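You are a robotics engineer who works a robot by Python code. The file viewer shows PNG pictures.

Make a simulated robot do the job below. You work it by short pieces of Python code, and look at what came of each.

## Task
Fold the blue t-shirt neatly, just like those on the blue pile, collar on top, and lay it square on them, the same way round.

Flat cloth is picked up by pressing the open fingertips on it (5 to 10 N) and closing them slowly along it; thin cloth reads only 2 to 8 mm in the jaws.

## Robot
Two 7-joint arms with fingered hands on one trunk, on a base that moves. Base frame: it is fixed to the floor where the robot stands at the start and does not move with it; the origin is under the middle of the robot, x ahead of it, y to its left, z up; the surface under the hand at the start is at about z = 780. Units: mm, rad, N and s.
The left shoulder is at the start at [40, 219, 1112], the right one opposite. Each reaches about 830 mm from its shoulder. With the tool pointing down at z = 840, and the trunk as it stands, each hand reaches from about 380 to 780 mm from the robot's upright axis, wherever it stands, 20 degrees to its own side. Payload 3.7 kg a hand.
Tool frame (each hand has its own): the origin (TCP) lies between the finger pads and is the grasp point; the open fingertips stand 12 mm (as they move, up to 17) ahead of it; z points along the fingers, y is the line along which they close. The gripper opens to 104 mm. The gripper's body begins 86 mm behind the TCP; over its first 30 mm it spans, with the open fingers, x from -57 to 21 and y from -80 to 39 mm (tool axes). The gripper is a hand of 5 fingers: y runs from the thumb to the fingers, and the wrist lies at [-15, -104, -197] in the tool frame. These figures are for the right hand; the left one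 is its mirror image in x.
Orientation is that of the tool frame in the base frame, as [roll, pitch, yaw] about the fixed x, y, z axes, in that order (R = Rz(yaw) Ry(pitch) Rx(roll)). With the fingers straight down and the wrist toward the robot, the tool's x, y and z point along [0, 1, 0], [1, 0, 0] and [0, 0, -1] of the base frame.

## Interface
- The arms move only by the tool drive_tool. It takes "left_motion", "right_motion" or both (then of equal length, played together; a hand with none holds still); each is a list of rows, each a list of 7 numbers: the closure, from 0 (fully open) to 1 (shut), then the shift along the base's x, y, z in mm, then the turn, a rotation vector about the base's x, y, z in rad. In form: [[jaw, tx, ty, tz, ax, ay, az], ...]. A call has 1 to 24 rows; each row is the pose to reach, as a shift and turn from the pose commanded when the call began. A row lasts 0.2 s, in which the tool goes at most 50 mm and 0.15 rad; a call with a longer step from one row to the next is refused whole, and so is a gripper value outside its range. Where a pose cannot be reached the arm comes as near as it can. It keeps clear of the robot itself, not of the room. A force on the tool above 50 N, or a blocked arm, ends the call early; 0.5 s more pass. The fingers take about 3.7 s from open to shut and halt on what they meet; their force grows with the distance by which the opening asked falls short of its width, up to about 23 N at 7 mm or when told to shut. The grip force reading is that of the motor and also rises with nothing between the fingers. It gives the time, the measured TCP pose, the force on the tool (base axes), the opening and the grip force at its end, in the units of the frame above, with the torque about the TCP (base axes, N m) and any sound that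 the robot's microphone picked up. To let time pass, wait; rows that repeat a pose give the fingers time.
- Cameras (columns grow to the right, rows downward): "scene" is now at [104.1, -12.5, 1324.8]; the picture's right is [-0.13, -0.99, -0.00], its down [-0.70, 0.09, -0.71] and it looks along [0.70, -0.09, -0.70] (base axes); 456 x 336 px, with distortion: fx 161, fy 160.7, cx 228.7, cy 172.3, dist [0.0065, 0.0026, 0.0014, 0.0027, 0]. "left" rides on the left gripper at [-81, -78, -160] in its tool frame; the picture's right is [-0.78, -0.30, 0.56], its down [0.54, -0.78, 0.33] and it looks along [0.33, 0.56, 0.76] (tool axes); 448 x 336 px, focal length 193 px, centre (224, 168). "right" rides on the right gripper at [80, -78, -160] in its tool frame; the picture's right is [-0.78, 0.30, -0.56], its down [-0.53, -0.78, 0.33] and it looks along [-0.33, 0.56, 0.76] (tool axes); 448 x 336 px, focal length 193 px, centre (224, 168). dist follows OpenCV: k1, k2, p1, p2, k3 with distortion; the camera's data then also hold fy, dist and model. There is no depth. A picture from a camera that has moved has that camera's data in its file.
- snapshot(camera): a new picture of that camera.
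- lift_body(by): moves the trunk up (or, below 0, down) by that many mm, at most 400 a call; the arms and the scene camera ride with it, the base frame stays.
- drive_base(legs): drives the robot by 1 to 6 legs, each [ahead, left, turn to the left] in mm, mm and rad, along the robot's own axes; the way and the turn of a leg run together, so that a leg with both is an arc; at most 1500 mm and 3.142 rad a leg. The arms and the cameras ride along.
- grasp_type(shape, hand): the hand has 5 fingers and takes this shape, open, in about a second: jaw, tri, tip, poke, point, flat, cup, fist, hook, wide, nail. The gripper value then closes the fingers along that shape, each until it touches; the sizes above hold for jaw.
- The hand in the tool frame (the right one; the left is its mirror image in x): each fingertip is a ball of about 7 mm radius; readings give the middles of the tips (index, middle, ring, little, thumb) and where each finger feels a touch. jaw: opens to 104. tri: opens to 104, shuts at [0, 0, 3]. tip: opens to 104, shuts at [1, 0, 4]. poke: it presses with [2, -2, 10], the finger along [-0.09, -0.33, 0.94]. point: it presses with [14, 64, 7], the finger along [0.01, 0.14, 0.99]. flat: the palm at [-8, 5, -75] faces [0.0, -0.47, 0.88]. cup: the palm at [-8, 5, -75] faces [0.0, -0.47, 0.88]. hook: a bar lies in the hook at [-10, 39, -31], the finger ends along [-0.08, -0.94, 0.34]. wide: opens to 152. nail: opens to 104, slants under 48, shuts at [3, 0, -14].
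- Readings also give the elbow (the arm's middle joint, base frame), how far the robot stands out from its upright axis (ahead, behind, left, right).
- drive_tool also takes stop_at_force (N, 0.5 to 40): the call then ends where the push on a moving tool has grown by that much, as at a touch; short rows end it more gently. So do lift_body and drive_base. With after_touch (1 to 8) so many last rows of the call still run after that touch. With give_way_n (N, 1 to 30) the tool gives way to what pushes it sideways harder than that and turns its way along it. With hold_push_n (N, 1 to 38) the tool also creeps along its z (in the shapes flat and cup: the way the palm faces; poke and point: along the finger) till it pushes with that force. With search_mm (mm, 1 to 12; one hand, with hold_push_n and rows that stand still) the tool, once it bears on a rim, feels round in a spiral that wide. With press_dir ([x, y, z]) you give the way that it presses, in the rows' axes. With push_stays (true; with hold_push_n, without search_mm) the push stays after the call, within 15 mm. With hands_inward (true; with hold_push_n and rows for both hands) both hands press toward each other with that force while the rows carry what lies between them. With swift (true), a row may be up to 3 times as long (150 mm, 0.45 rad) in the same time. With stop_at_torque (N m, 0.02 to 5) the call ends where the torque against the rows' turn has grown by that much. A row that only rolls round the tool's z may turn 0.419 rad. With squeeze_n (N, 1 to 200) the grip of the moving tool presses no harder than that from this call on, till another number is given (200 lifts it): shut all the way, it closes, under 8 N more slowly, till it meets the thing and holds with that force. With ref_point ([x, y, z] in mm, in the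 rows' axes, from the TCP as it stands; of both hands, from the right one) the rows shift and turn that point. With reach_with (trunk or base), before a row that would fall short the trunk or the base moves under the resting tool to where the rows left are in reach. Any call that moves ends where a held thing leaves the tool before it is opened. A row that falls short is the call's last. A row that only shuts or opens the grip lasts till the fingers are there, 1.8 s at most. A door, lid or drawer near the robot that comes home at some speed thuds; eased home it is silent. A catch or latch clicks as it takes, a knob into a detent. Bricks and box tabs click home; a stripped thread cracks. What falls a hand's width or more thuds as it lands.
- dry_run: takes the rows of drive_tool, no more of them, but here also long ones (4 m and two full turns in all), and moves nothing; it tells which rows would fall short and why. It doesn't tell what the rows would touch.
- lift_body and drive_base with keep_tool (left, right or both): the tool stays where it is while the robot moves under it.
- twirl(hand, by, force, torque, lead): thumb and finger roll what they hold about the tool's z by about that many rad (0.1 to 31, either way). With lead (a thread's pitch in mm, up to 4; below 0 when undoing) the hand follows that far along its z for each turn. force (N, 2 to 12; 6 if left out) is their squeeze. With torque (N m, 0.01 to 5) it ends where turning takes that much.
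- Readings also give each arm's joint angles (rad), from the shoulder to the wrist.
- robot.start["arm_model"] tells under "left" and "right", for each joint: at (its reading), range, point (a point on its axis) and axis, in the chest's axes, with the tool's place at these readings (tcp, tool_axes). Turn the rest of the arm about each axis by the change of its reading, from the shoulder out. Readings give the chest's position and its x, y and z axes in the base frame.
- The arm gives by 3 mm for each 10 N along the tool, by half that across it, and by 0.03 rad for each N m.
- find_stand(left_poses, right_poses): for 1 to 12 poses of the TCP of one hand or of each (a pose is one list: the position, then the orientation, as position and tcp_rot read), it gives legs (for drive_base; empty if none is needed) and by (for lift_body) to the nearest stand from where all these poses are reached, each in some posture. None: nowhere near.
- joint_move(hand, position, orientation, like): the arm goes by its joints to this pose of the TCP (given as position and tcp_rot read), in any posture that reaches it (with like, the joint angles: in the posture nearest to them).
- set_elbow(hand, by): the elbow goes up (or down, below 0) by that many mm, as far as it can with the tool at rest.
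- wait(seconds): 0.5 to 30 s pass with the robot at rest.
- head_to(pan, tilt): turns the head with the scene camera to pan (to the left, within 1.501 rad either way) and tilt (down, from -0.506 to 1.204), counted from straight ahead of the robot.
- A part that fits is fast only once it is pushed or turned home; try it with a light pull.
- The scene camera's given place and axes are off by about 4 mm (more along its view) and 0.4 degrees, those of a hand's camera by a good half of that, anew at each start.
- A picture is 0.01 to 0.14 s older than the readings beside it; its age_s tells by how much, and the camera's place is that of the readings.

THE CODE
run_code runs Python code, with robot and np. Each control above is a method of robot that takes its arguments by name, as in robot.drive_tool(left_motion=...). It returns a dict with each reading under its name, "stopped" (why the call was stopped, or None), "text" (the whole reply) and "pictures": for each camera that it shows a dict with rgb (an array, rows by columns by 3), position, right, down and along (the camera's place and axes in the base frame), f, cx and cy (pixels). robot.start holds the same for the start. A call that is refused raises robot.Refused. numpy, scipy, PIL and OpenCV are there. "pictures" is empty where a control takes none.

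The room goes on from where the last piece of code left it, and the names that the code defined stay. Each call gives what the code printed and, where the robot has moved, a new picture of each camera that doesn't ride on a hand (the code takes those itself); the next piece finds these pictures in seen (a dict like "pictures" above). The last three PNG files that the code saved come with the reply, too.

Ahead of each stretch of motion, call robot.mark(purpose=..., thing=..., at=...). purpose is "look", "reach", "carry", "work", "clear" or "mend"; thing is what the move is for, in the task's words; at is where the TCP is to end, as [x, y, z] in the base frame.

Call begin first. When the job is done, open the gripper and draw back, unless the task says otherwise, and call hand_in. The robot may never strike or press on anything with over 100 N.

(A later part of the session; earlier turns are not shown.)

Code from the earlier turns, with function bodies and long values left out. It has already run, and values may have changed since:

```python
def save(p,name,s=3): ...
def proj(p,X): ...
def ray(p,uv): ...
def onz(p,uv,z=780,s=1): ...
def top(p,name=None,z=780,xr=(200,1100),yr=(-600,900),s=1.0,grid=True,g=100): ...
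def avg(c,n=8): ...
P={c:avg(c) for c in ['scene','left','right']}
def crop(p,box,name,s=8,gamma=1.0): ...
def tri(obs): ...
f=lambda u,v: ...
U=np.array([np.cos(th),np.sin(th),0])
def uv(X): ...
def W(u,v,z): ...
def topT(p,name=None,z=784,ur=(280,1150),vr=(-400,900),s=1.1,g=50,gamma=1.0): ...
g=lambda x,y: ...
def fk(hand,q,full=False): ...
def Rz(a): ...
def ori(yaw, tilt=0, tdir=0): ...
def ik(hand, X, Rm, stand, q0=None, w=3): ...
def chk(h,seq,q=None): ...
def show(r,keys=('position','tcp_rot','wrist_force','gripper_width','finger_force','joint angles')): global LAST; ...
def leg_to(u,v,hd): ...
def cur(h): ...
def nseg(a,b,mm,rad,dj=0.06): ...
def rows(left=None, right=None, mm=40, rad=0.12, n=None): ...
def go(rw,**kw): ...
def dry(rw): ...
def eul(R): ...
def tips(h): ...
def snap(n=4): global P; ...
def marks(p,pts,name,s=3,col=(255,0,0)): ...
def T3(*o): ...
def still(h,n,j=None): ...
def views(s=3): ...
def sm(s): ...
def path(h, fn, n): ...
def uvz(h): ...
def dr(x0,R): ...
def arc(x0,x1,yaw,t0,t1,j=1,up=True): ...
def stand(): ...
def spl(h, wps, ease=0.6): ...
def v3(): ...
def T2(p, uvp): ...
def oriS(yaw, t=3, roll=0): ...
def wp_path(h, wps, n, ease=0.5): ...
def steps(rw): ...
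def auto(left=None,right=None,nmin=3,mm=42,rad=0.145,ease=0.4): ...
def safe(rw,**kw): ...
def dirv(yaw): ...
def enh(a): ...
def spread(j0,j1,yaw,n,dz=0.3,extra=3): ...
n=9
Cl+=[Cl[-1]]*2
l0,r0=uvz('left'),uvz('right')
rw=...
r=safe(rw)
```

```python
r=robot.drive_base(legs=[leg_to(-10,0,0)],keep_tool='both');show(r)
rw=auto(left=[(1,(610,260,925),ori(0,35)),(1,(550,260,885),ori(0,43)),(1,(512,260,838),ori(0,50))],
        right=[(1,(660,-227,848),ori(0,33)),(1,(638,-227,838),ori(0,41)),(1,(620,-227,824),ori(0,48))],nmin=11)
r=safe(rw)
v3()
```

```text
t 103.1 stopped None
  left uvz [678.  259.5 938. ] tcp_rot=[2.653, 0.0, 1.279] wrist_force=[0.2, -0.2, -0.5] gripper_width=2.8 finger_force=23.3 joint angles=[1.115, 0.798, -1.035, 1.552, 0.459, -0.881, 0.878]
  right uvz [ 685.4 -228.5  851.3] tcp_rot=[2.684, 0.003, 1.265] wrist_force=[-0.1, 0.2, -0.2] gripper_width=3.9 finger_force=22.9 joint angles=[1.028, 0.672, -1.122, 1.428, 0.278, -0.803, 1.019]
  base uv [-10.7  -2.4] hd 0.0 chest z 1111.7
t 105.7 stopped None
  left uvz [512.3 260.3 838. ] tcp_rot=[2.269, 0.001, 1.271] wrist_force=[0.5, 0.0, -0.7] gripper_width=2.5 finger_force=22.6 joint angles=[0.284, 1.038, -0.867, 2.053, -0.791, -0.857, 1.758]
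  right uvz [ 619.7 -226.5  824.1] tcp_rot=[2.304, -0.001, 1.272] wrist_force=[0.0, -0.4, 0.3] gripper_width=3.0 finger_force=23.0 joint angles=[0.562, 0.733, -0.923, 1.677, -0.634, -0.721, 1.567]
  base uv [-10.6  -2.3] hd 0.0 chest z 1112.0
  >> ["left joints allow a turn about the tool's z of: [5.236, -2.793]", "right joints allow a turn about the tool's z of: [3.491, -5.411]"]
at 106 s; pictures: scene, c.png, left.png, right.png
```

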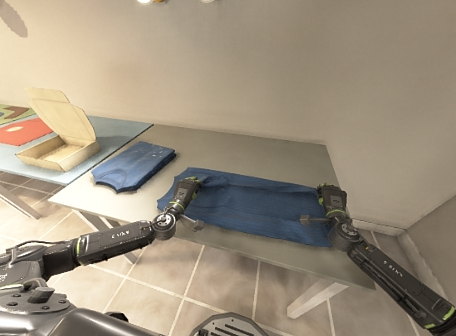

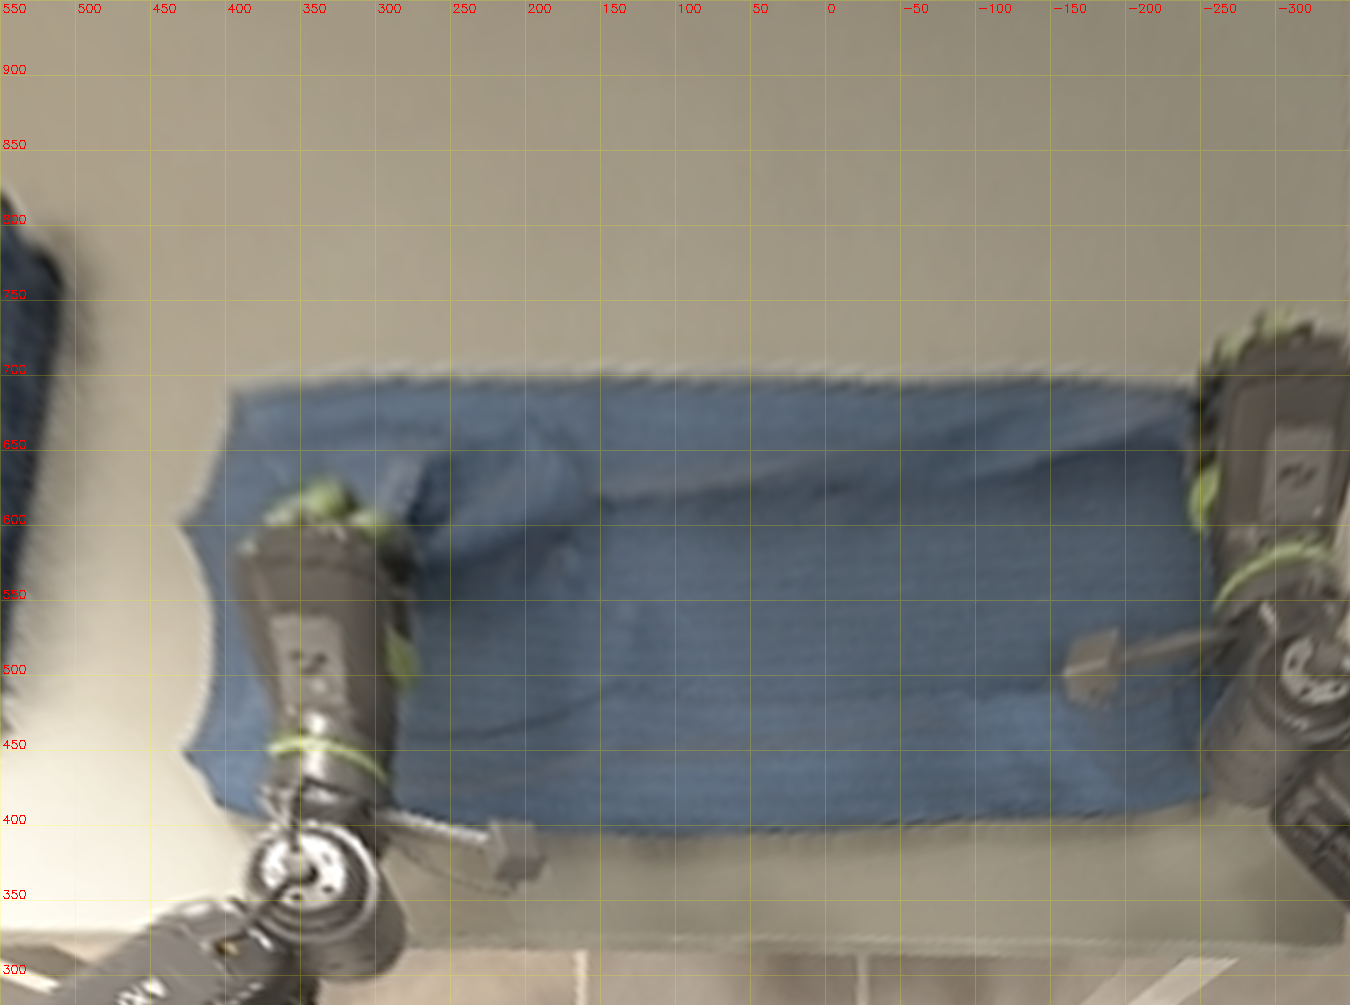

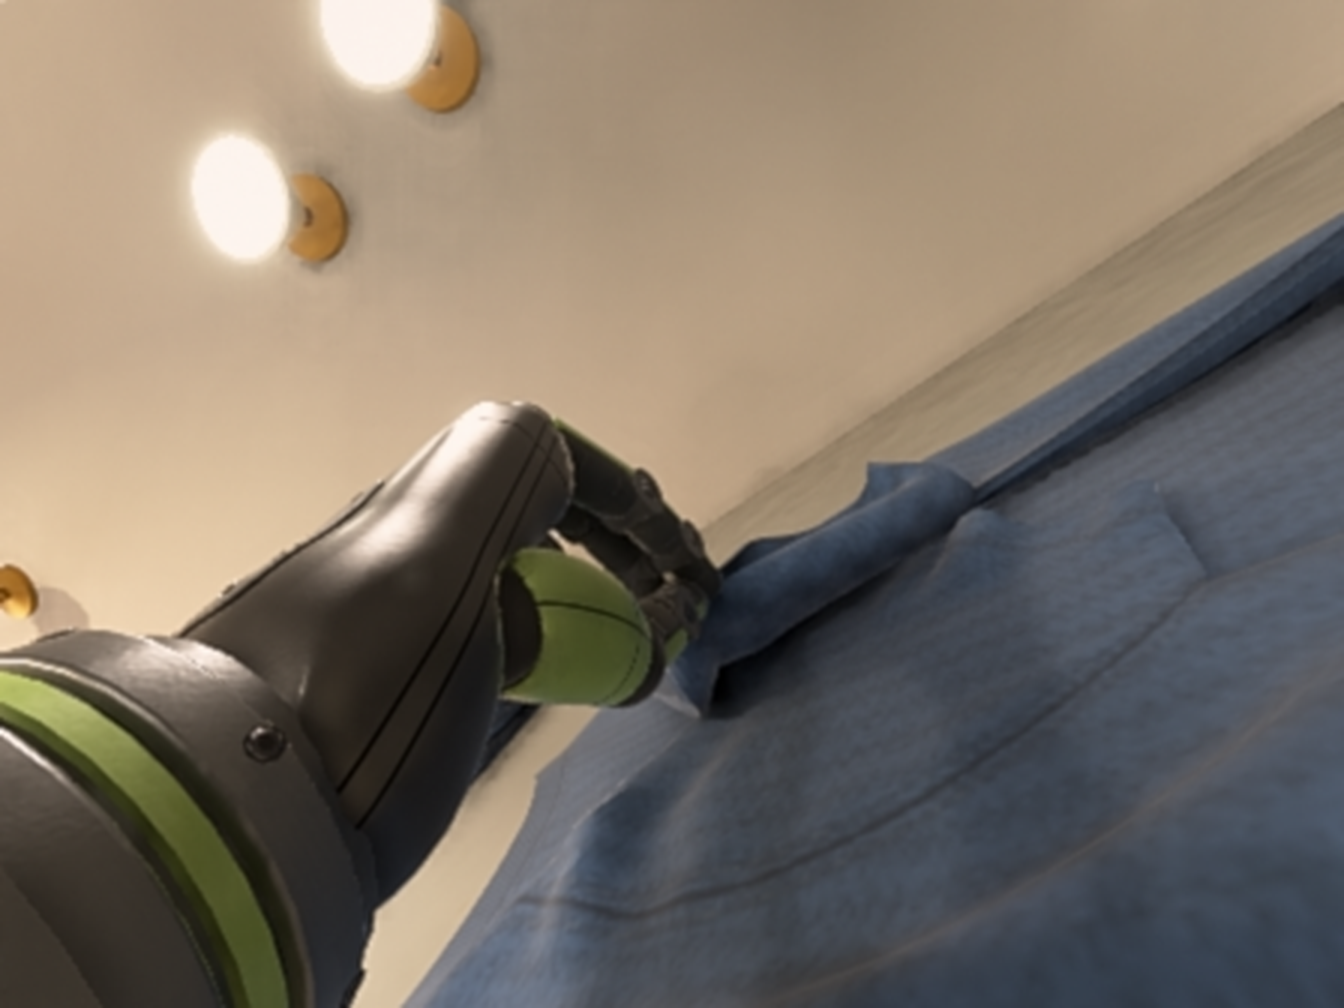

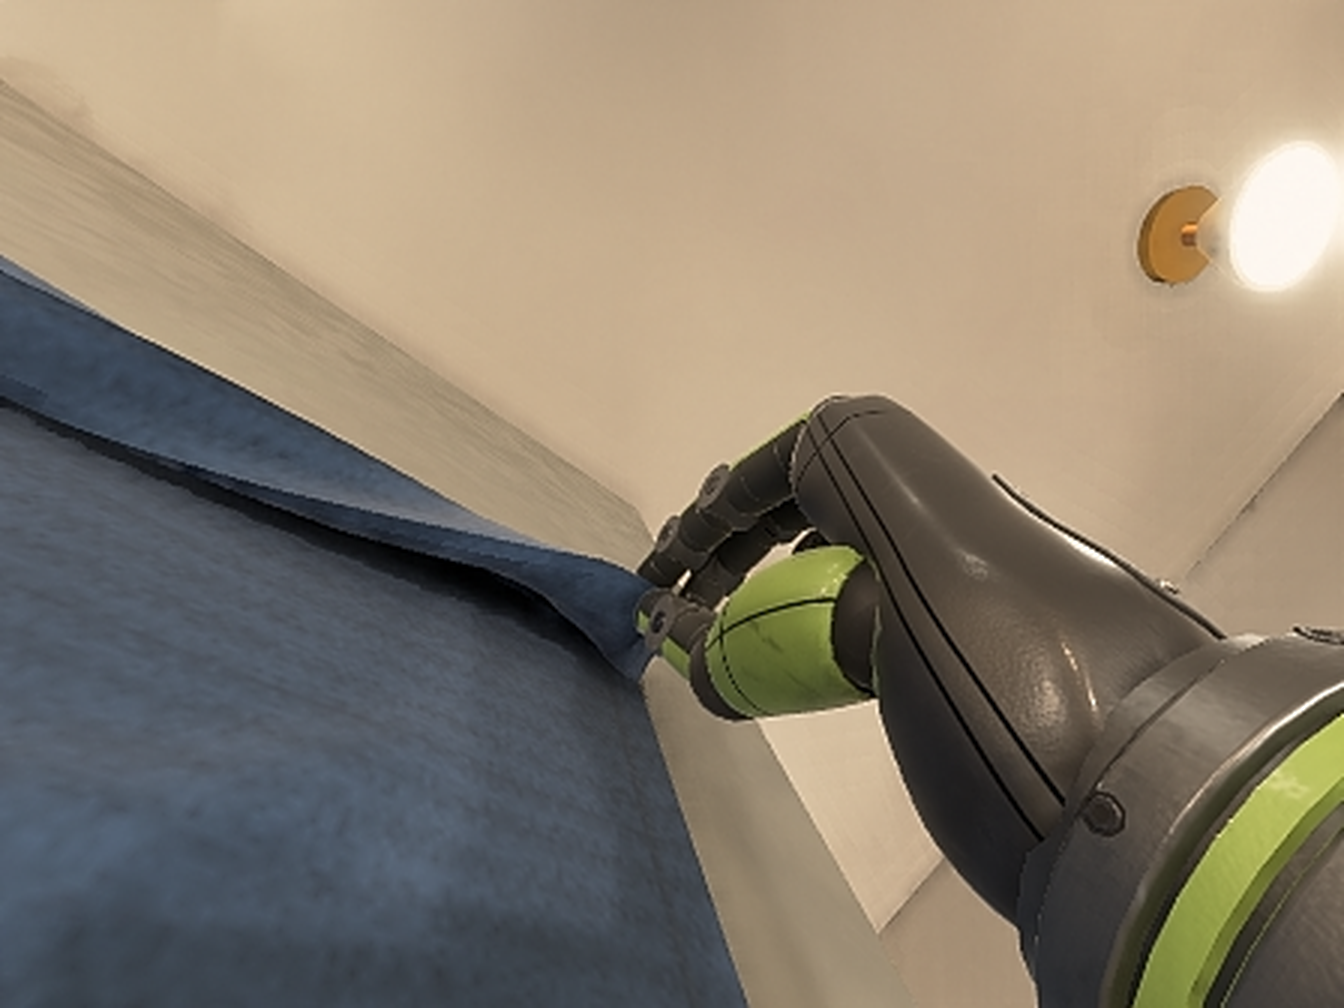

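```python
rw=auto(left=[(1,(470,262,832),ori(0,48))],right=[(1,(588,-230,820),ori(0,48))],nmin=6)
robot.mark(purpose='work',thing='blue t-shirt (fold the far side over)',at=W(470,262,832).tolist())
r=safe(rw)
v3()
```

```text
t 107.6 stopped None
  left uvz [469.6 261.5 832.2] tcp_rot=[2.297, 0.001, 1.269] wrist_force=[0.6, 0.0, -0.5] gripper_width=2.5 finger_force=23.0 joint angles=[0.194, 1.127, -0.892, 2.169, -0.831, -0.935, 1.805]
  right uvz [ 587.9 -230.4  819.9] tcp_rot=[2.306, -0.001, 1.272] wrist_force=[-0.2, -0.1, 0.3] gripper_width=3.0 finger_force=23.3 joint angles=[0.476, 0.789, -0.902, 1.787, -0.667, -0.764, 1.583]
  base uv [-10.6  -2.3] hd 0.0 chest z 1111.6
  >> ["left joints allow a turn about the tool's z of: [1.047, -2.443]", "right joints allow a turn about the tool's z of: [3.316, -5.411]"]
at 108 s; pictures: scene, c.png, left.png, right.png
```

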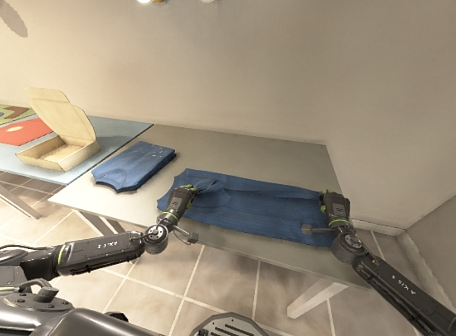

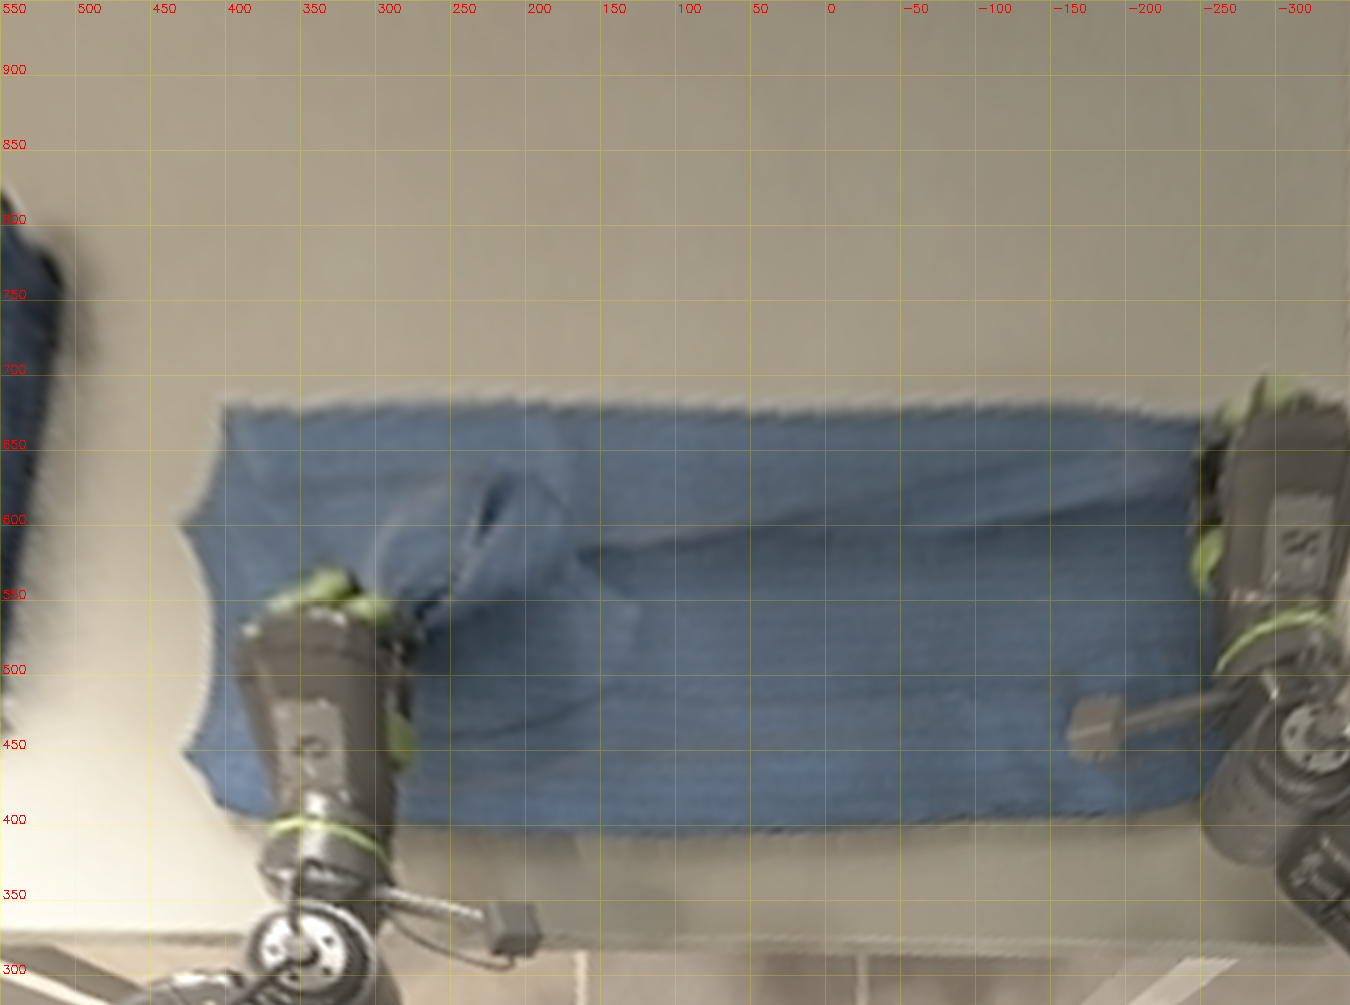

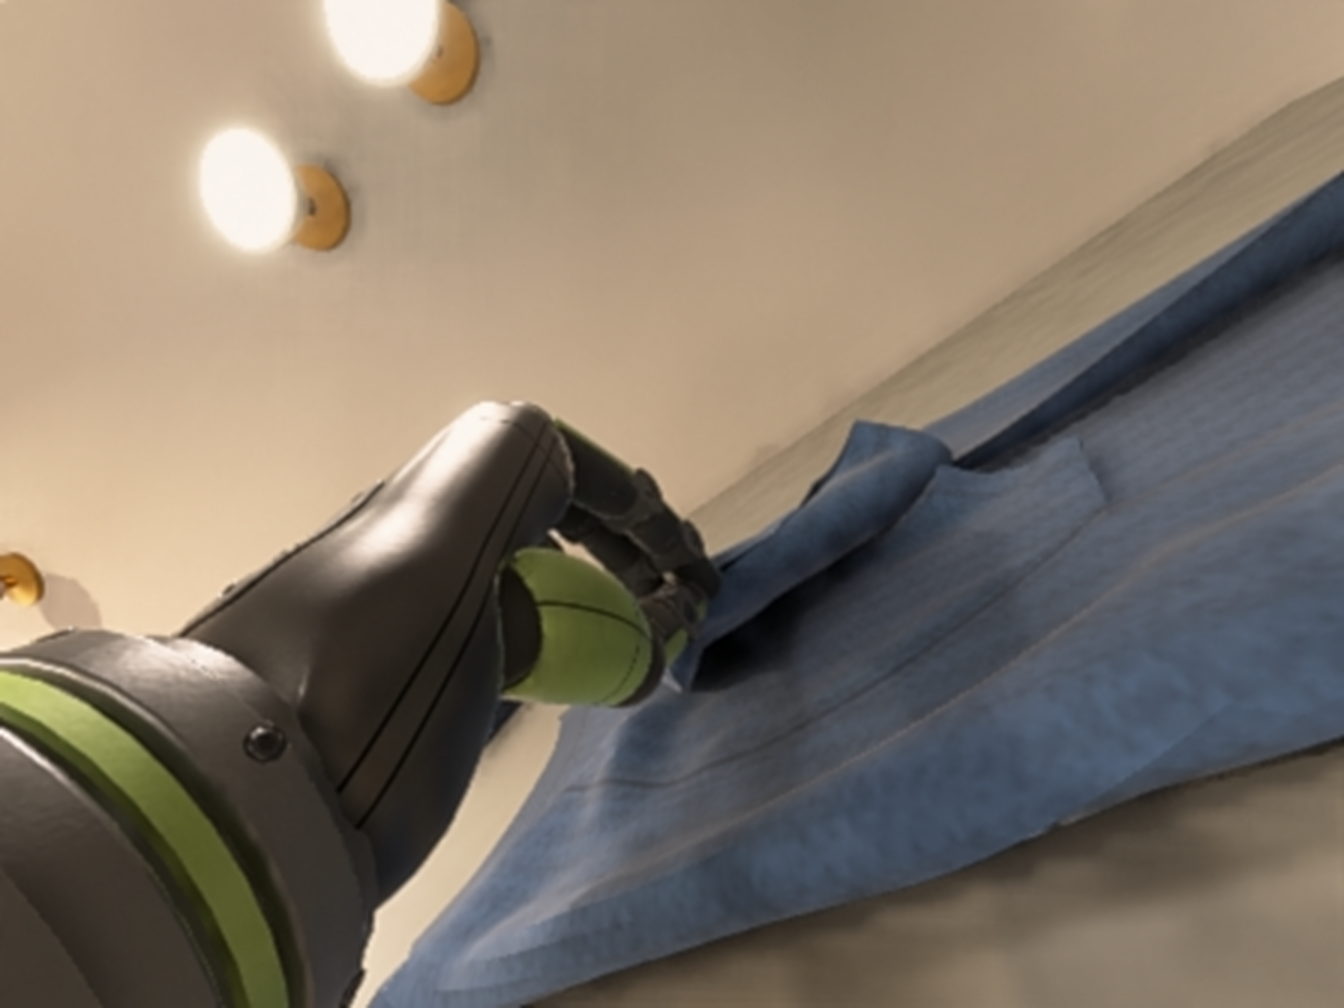

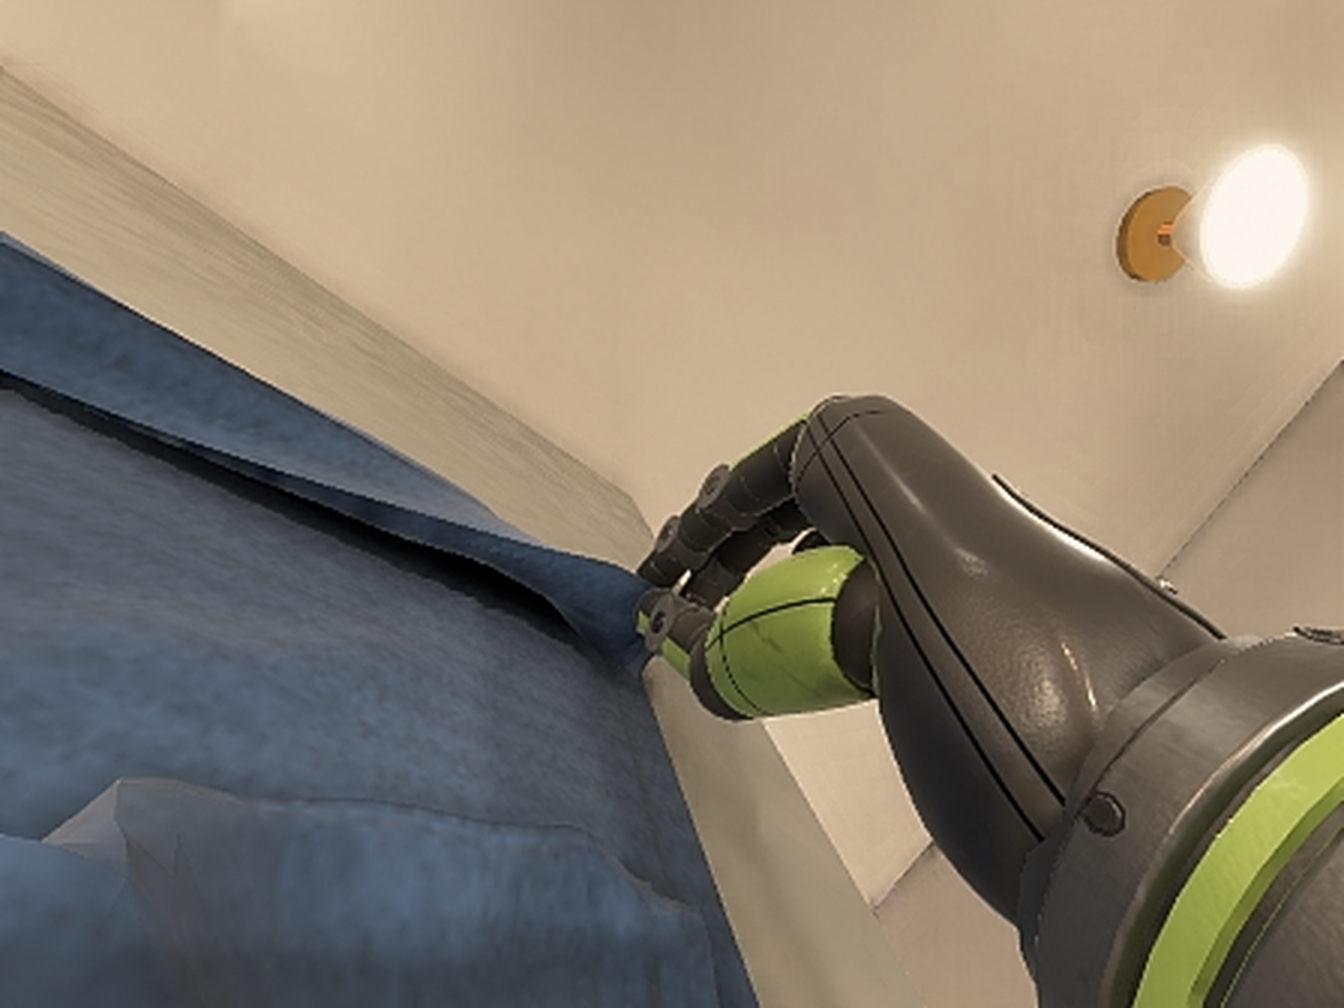

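```python
rw=auto(left=[(0.85,(470,262,830),ori(0,48)),(0.72,(464,262,829),ori(0,47)),(0.7,(435,262,838),ori(0,40)),(0.7,(425,255,885),ori(0,22))],
        right=[(0.85,(588,-230,819),ori(0,48)),(0.72,(582,-230,819),ori(0,47)),(0.7,(552,-232,828),ori(0,40)),(0.7,(530,-232,885),ori(0,22))],nmin=13,ease=0.2)
robot.mark(purpose='clear',thing='blue t-shirt (let the far flap go)',at=W(425,255,885).tolist())
r=safe(rw)
v3()
```

```text
t 110.9 stopped None
  left uvz [425.7 255.6 885.2] tcp_rot=[2.768, -0.006, 1.272] wrist_force=[0.8, 0.1, -0.4] gripper_width=32.2 finger_force=0.1 joint angles=[0.525, 1.288, -0.806, 2.459, 0.265, -1.162, 1.257]
  right uvz [ 530.6 -232.3  885. ] tcp_rot=[2.756, 0.006, 1.269] wrist_force=[-0.1, -0.3, 0.1] gripper_width=29.9 finger_force=0.1 joint angles=[0.813, 0.972, -0.951, 2.107, 0.319, -1.169, 1.087]
  base uv [-10.6  -2.3] hd 0.0 chest z 1111.8
  >> ["left joints allow a turn about the tool's z of: [0.698, -0.873]", "right joints allow a turn about the tool's z of: [1.047, -4.014]"]
at 111 s; pictures: scene, c.png, left.png, right.png
```

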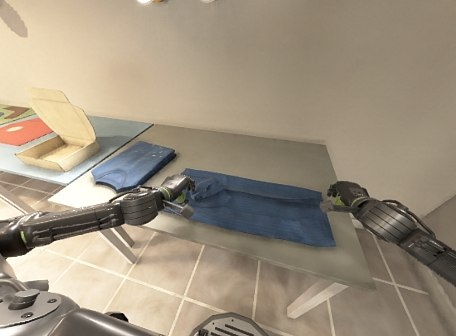

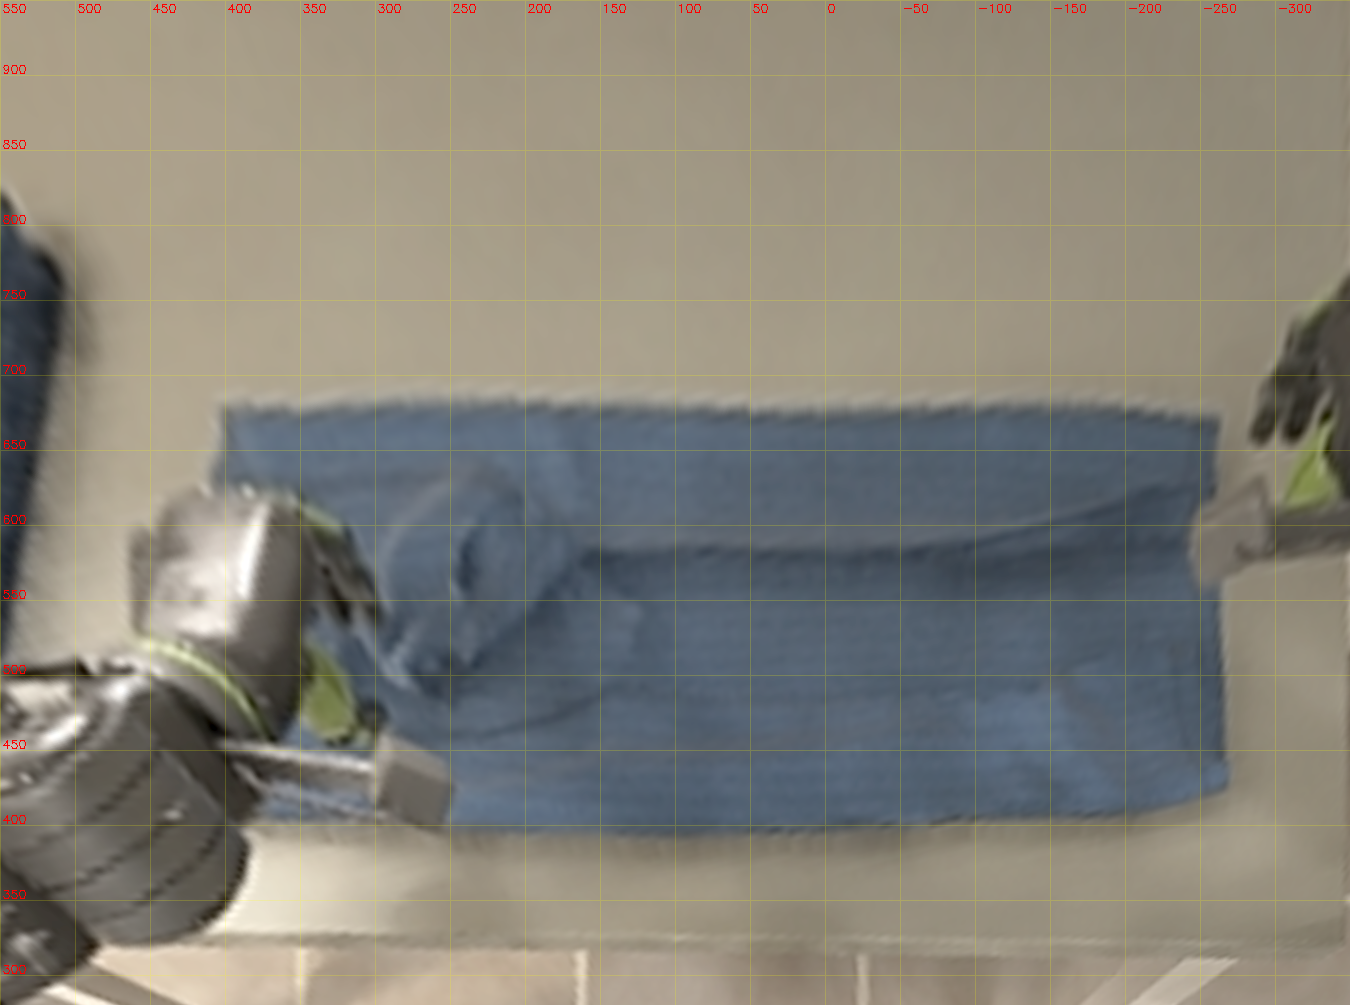

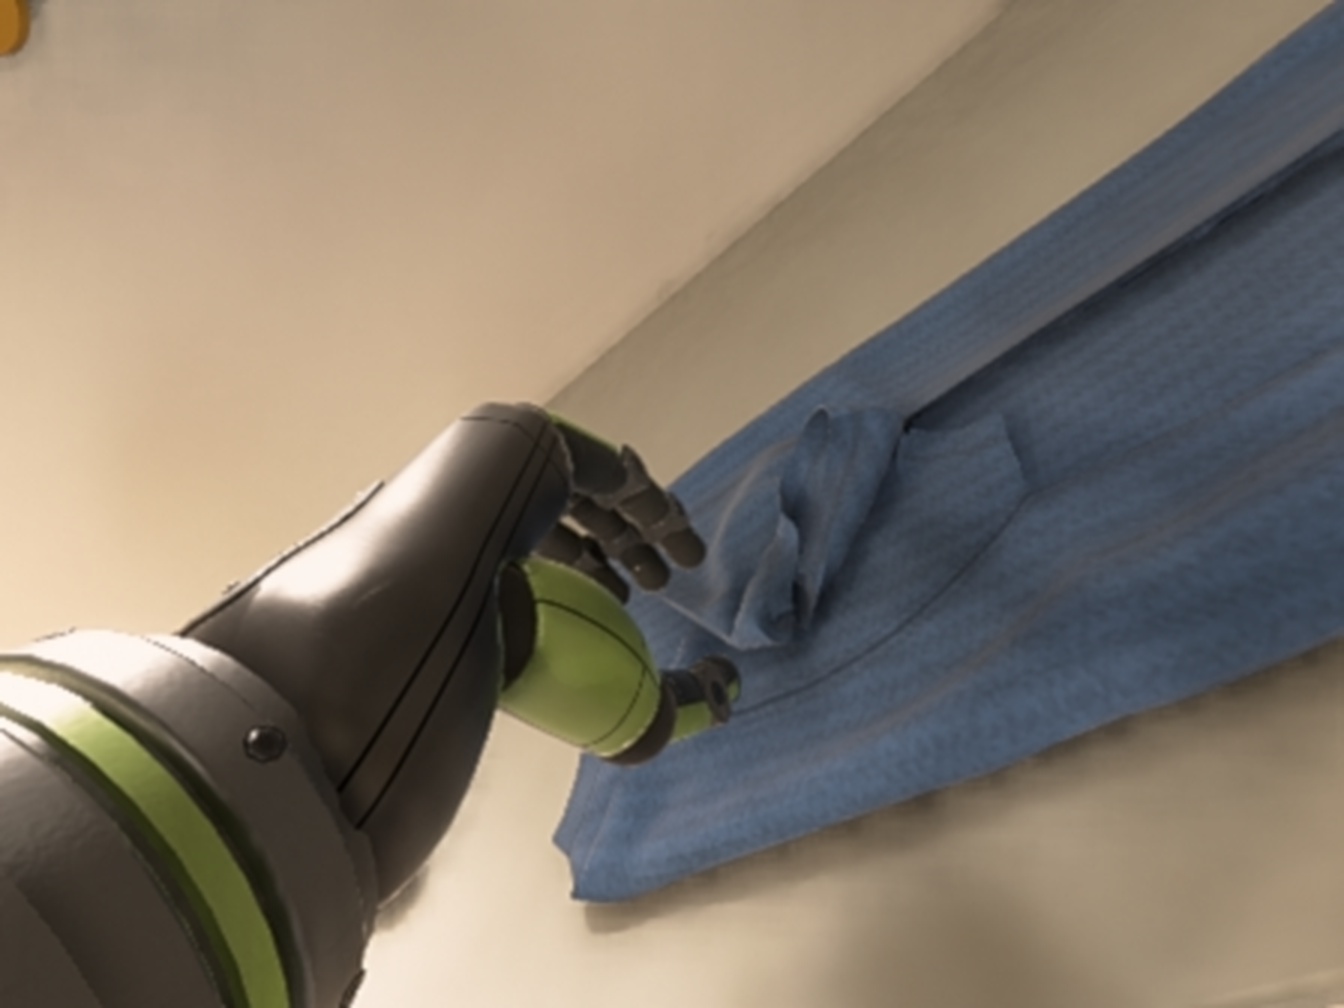

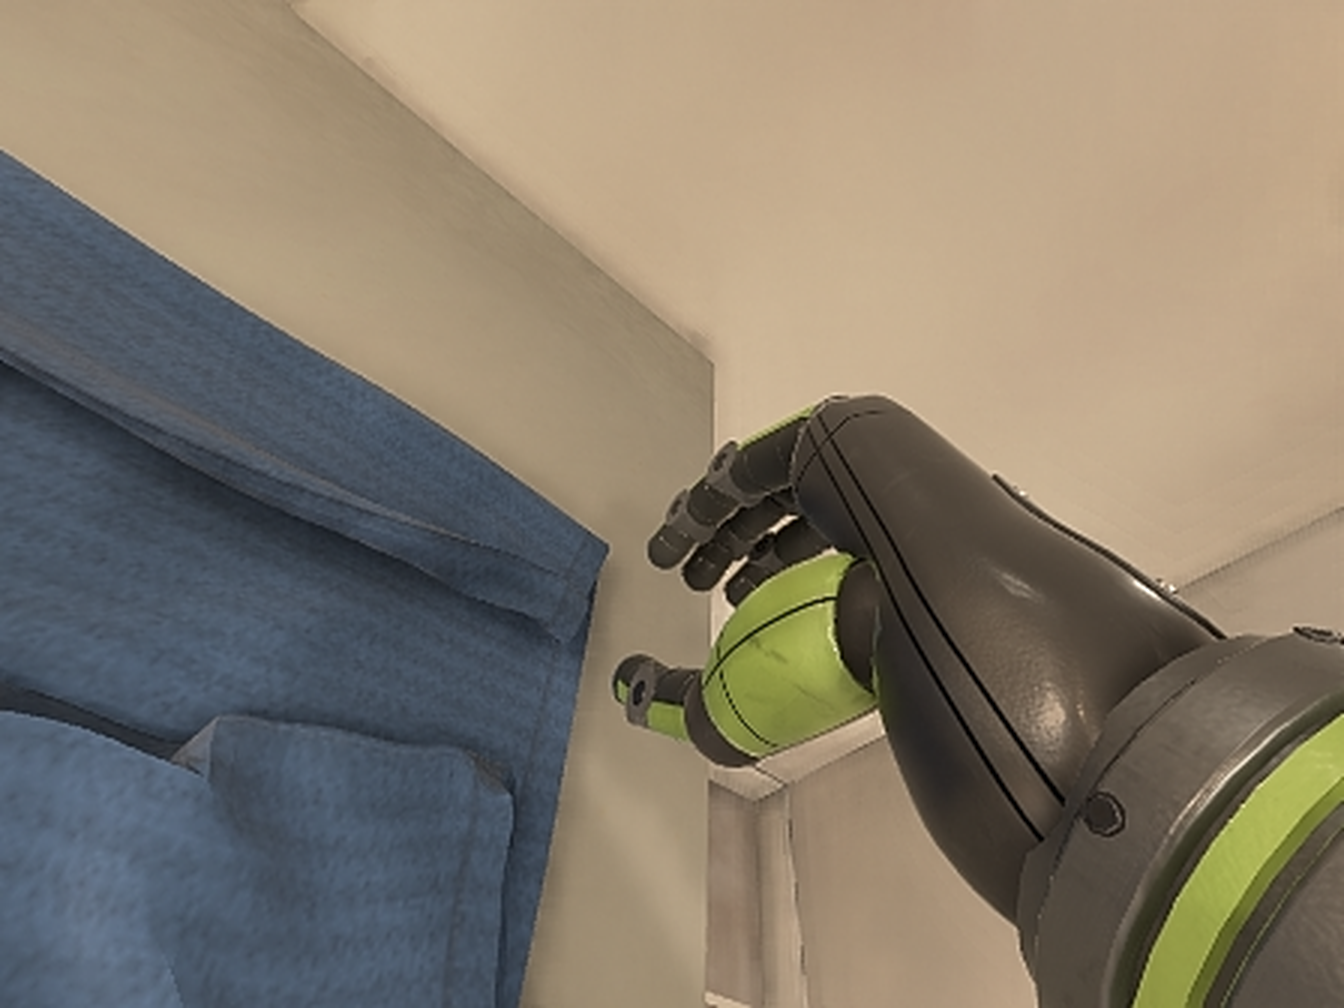

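```python
S3=avg('scene',12);L3=avg('left',8);R3=avg('right',8)
crop(L3,(200,110,350,240),'a.png',8,0.55)
topT(S3,'b.png',z=800,ur=(430,720),vr=(100,420),s=3.5,gamma=0.6)
topT(L3,'c.png',z=800,ur=(430,720),vr=(100,420),s=3.5,gamma=0.6)
print('low corner',[uv(onz(L3,(822,410),z,3)) for z in (800,815,830)])
print('hem corner',[uv(onz(R3,(575,575),z,3)) for z in (790,800,810)],'fold',[uv(onz(R3,(568,642),z,3)) for z in (785,795)],'outer',[uv(onz(R3,(609,548),z,3)) for z in (785,795)])
```

```text
low corner [array([610.5, 192.3, 800. ]), array([587.4, 190.9, 815. ]), array([564.3, 189.6, 830. ])]
hem corner [array([ 626.3, -236.8,  790. ]), array([ 615.6, -232.7,  800. ]), array([ 604.9, -228.7,  810. ])] fold [array([ 587.6, -245.1,  785. ]), array([ 578.9, -240.8,  795. ])] outer [array([ 667.8, -255.5,  785. ]), array([ 655.4, -250.7,  795. ])]
at 111 s; pictures: a.png, b.png, c.png
```

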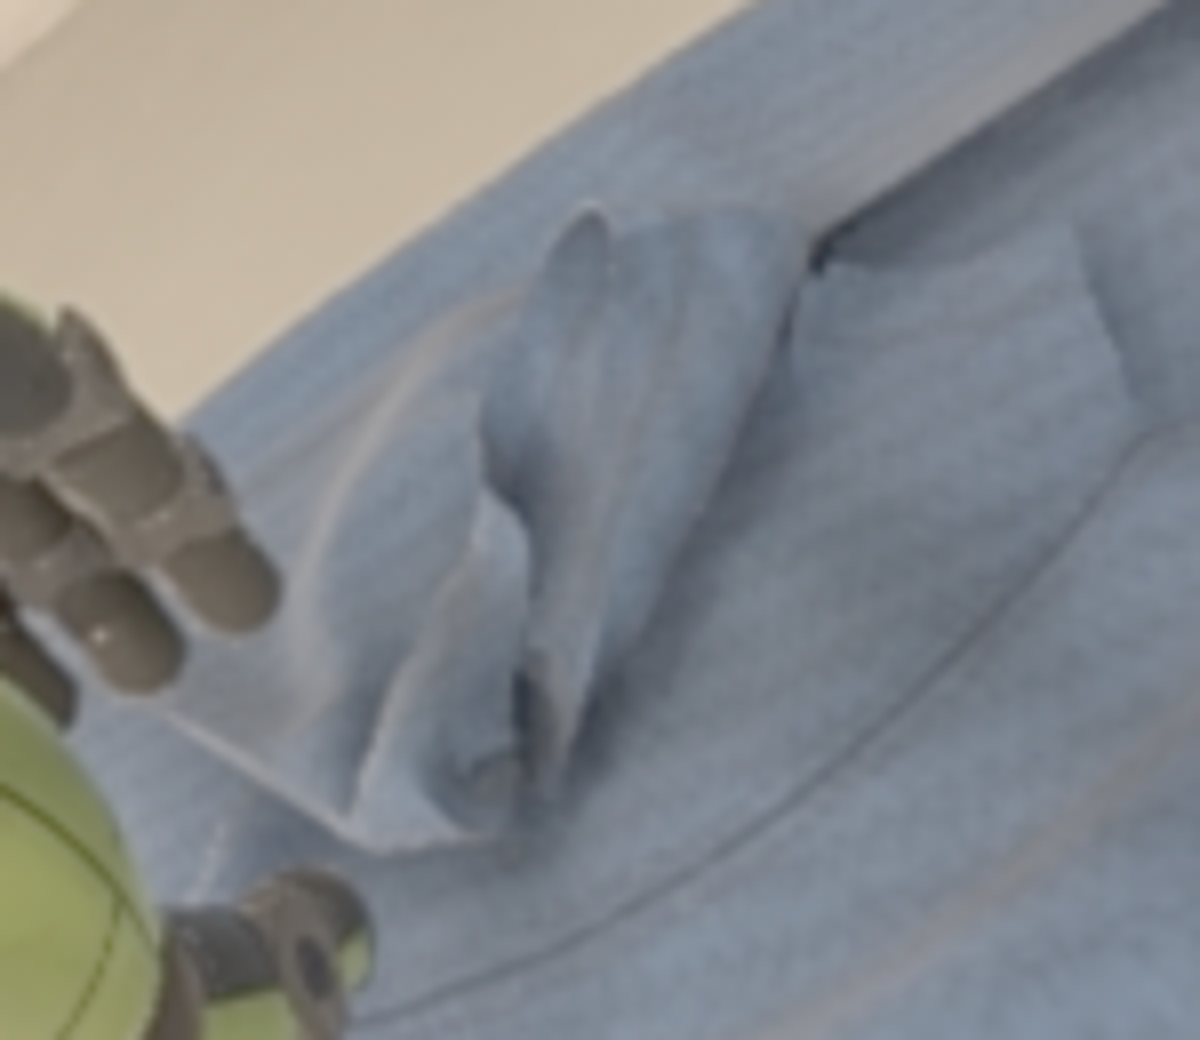

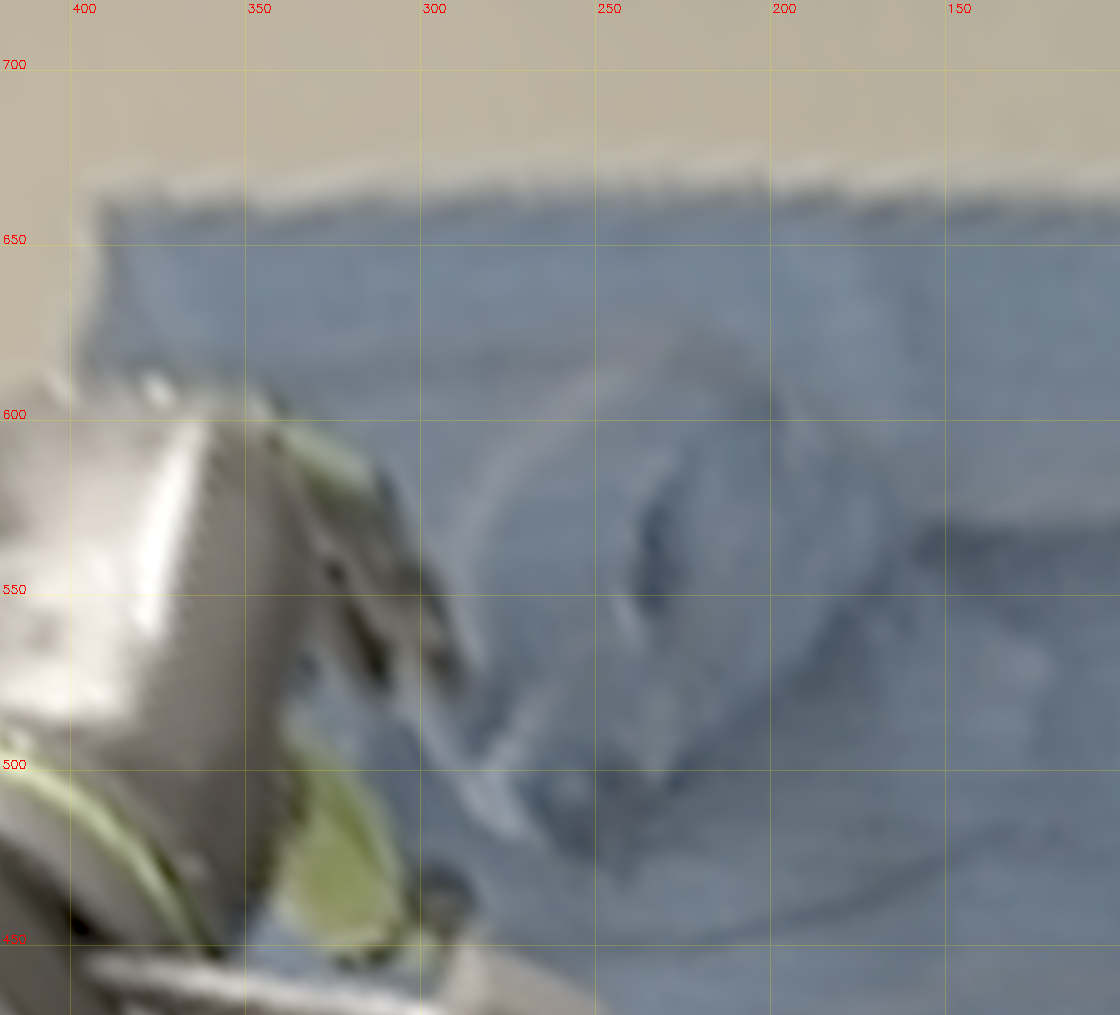

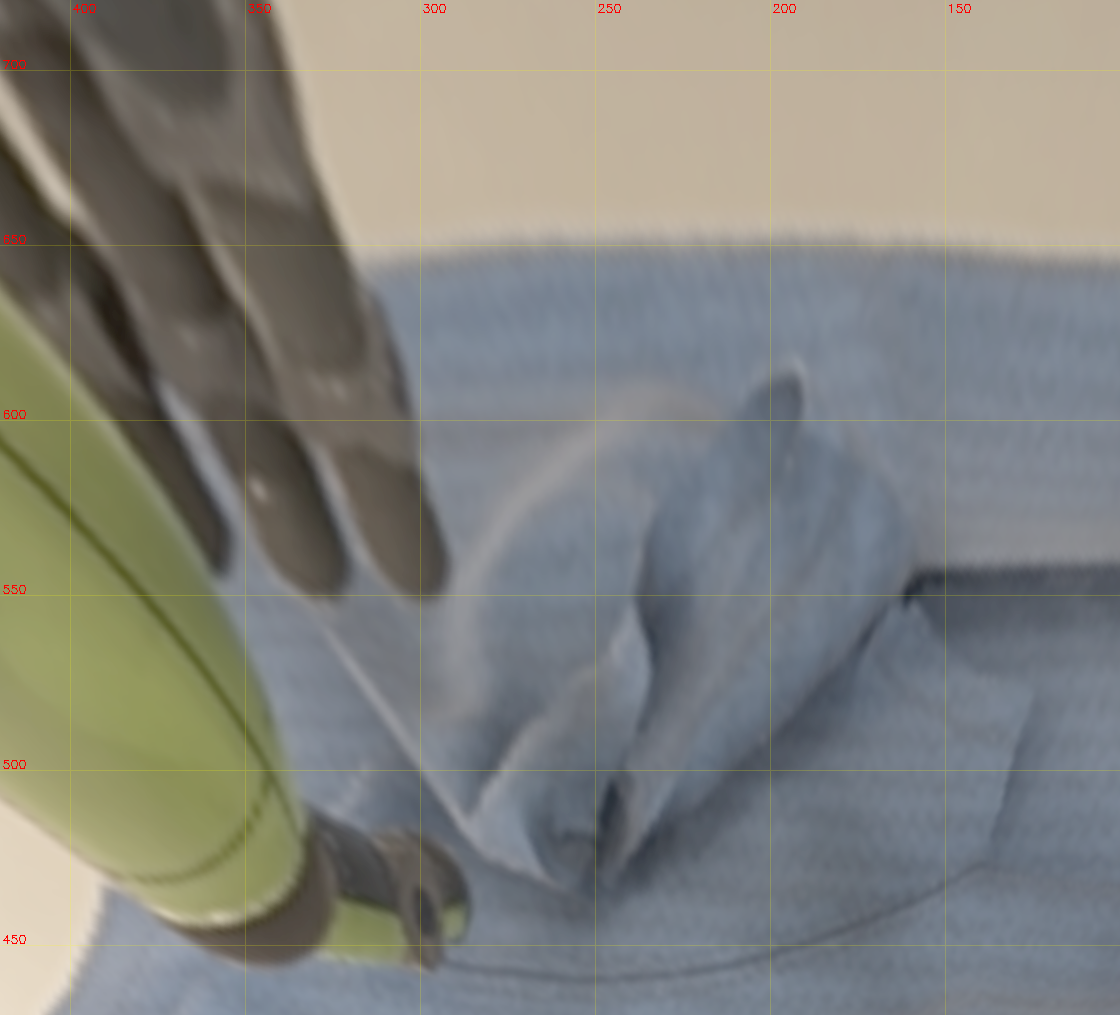

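```python
Rl5=oriS(44,-2);Rr5=oriS(0,-2)
rw=auto(left=[(0.8,(510,258,880),oriS(20,10)),(0.9,(565,262,852),oriS(40,0)),(0.9,(571,263,803),Rl5)],
        right=[(0.8,(590,-215,870),oriS(0,10)),(0.9,(634,-202,840),oriS(0,0)),(0.9,(637,-200,799),Rr5)],nmin=12)
robot.mark(purpose='mend',thing='blue t-shirt (smooth the far sleeve and edge)',at=W(571,263,799).tolist())
r=safe(rw)
r=go({'left_motion':still('left',5),'right_motion':still('right',5)},hold_push_n=5,press_dir=[0,0,-1])
print(r['left_ft_torque'],r['right_ft_torque'],[uv(t) for t in tips('left')],[uv(t) for t in tips('right')])
snap();save(P['left'],'left.png');save(P['right'],'right.png')
```

```text
t 113.8 stopped None
  left uvz [570.1 262.5 802.6] tcp_rot=[-3.117, 0.002, 2.035] wrist_force=[0.2, -0.2, -0.3] gripper_width=9.9 finger_force=0.1 joint angles=[0.878, 0.571, -0.85, 1.543, 0.354, -1.689, 1.34]
  right uvz [ 637.  -199.5  799. ] tcp_rot=[-3.112, -0.002, 1.276] wrist_force=[0.0, 0.1, 0.4] gripper_width=10.1 finger_force=0.1 joint angles=[1.063, 0.522, -1.044, 1.265, 0.714, -1.157, 0.66]
  base uv [-10.6  -2.3] hd 0.0 chest z 1111.9
  >> ["left joints allow a turn about the tool's z of: [2.443, -1.396]", "right joints allow a turn about the tool's z of: [1.396, -1.222]"]
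t 115.2 stopped None
  left uvz [570.1 262.4 793.9] tcp_rot=[-3.119, 0.003, 2.037] wrist_force=[0.4, -0.1, 4.4] gripper_width=11.7 finger_force=0.0 joint angles=[0.864, 0.567, -0.853, 1.527, 0.344, -1.667, 1.346]
  right uvz [ 637.1 -199.6  792.4] tcp_rot=[-3.115, -0.002, 1.276] wrist_force=[0.0, -0.1, 3.9] gripper_width=10.1 finger_force=0.1 joint angles=[1.052, 0.518, -1.045, 1.253, 0.705, -1.14, 0.658]
  base uv [-10.6  -2.3] hd 0.0 chest z 1112.0
  >> ["left joints allow a turn about the tool's z of: [2.443, -1.396]", "right joints allow a turn about the tool's z of: [1.396, -1.222]"]
[0.02, 0.06, 0.02] [0.06, 0.0, 0.03] [array([583.6, 266.3, 789.6]), array([571.6, 278.4, 790. ]), array([560.7, 290.7, 794.2]), array([551.6, 303.5, 805.5]), array([560.1, 253. , 791.9])] [array([ 649.5, -193.8,  787.8]), array([ 648.9, -210.6,  788.1]), array([ 650.5, -226.8,  791.7]), array([ 653., -243.,  804.]), array([ 623.5, -199.6,  789.3])]
at 115 s; pictures: scene, left.png, right.png
```

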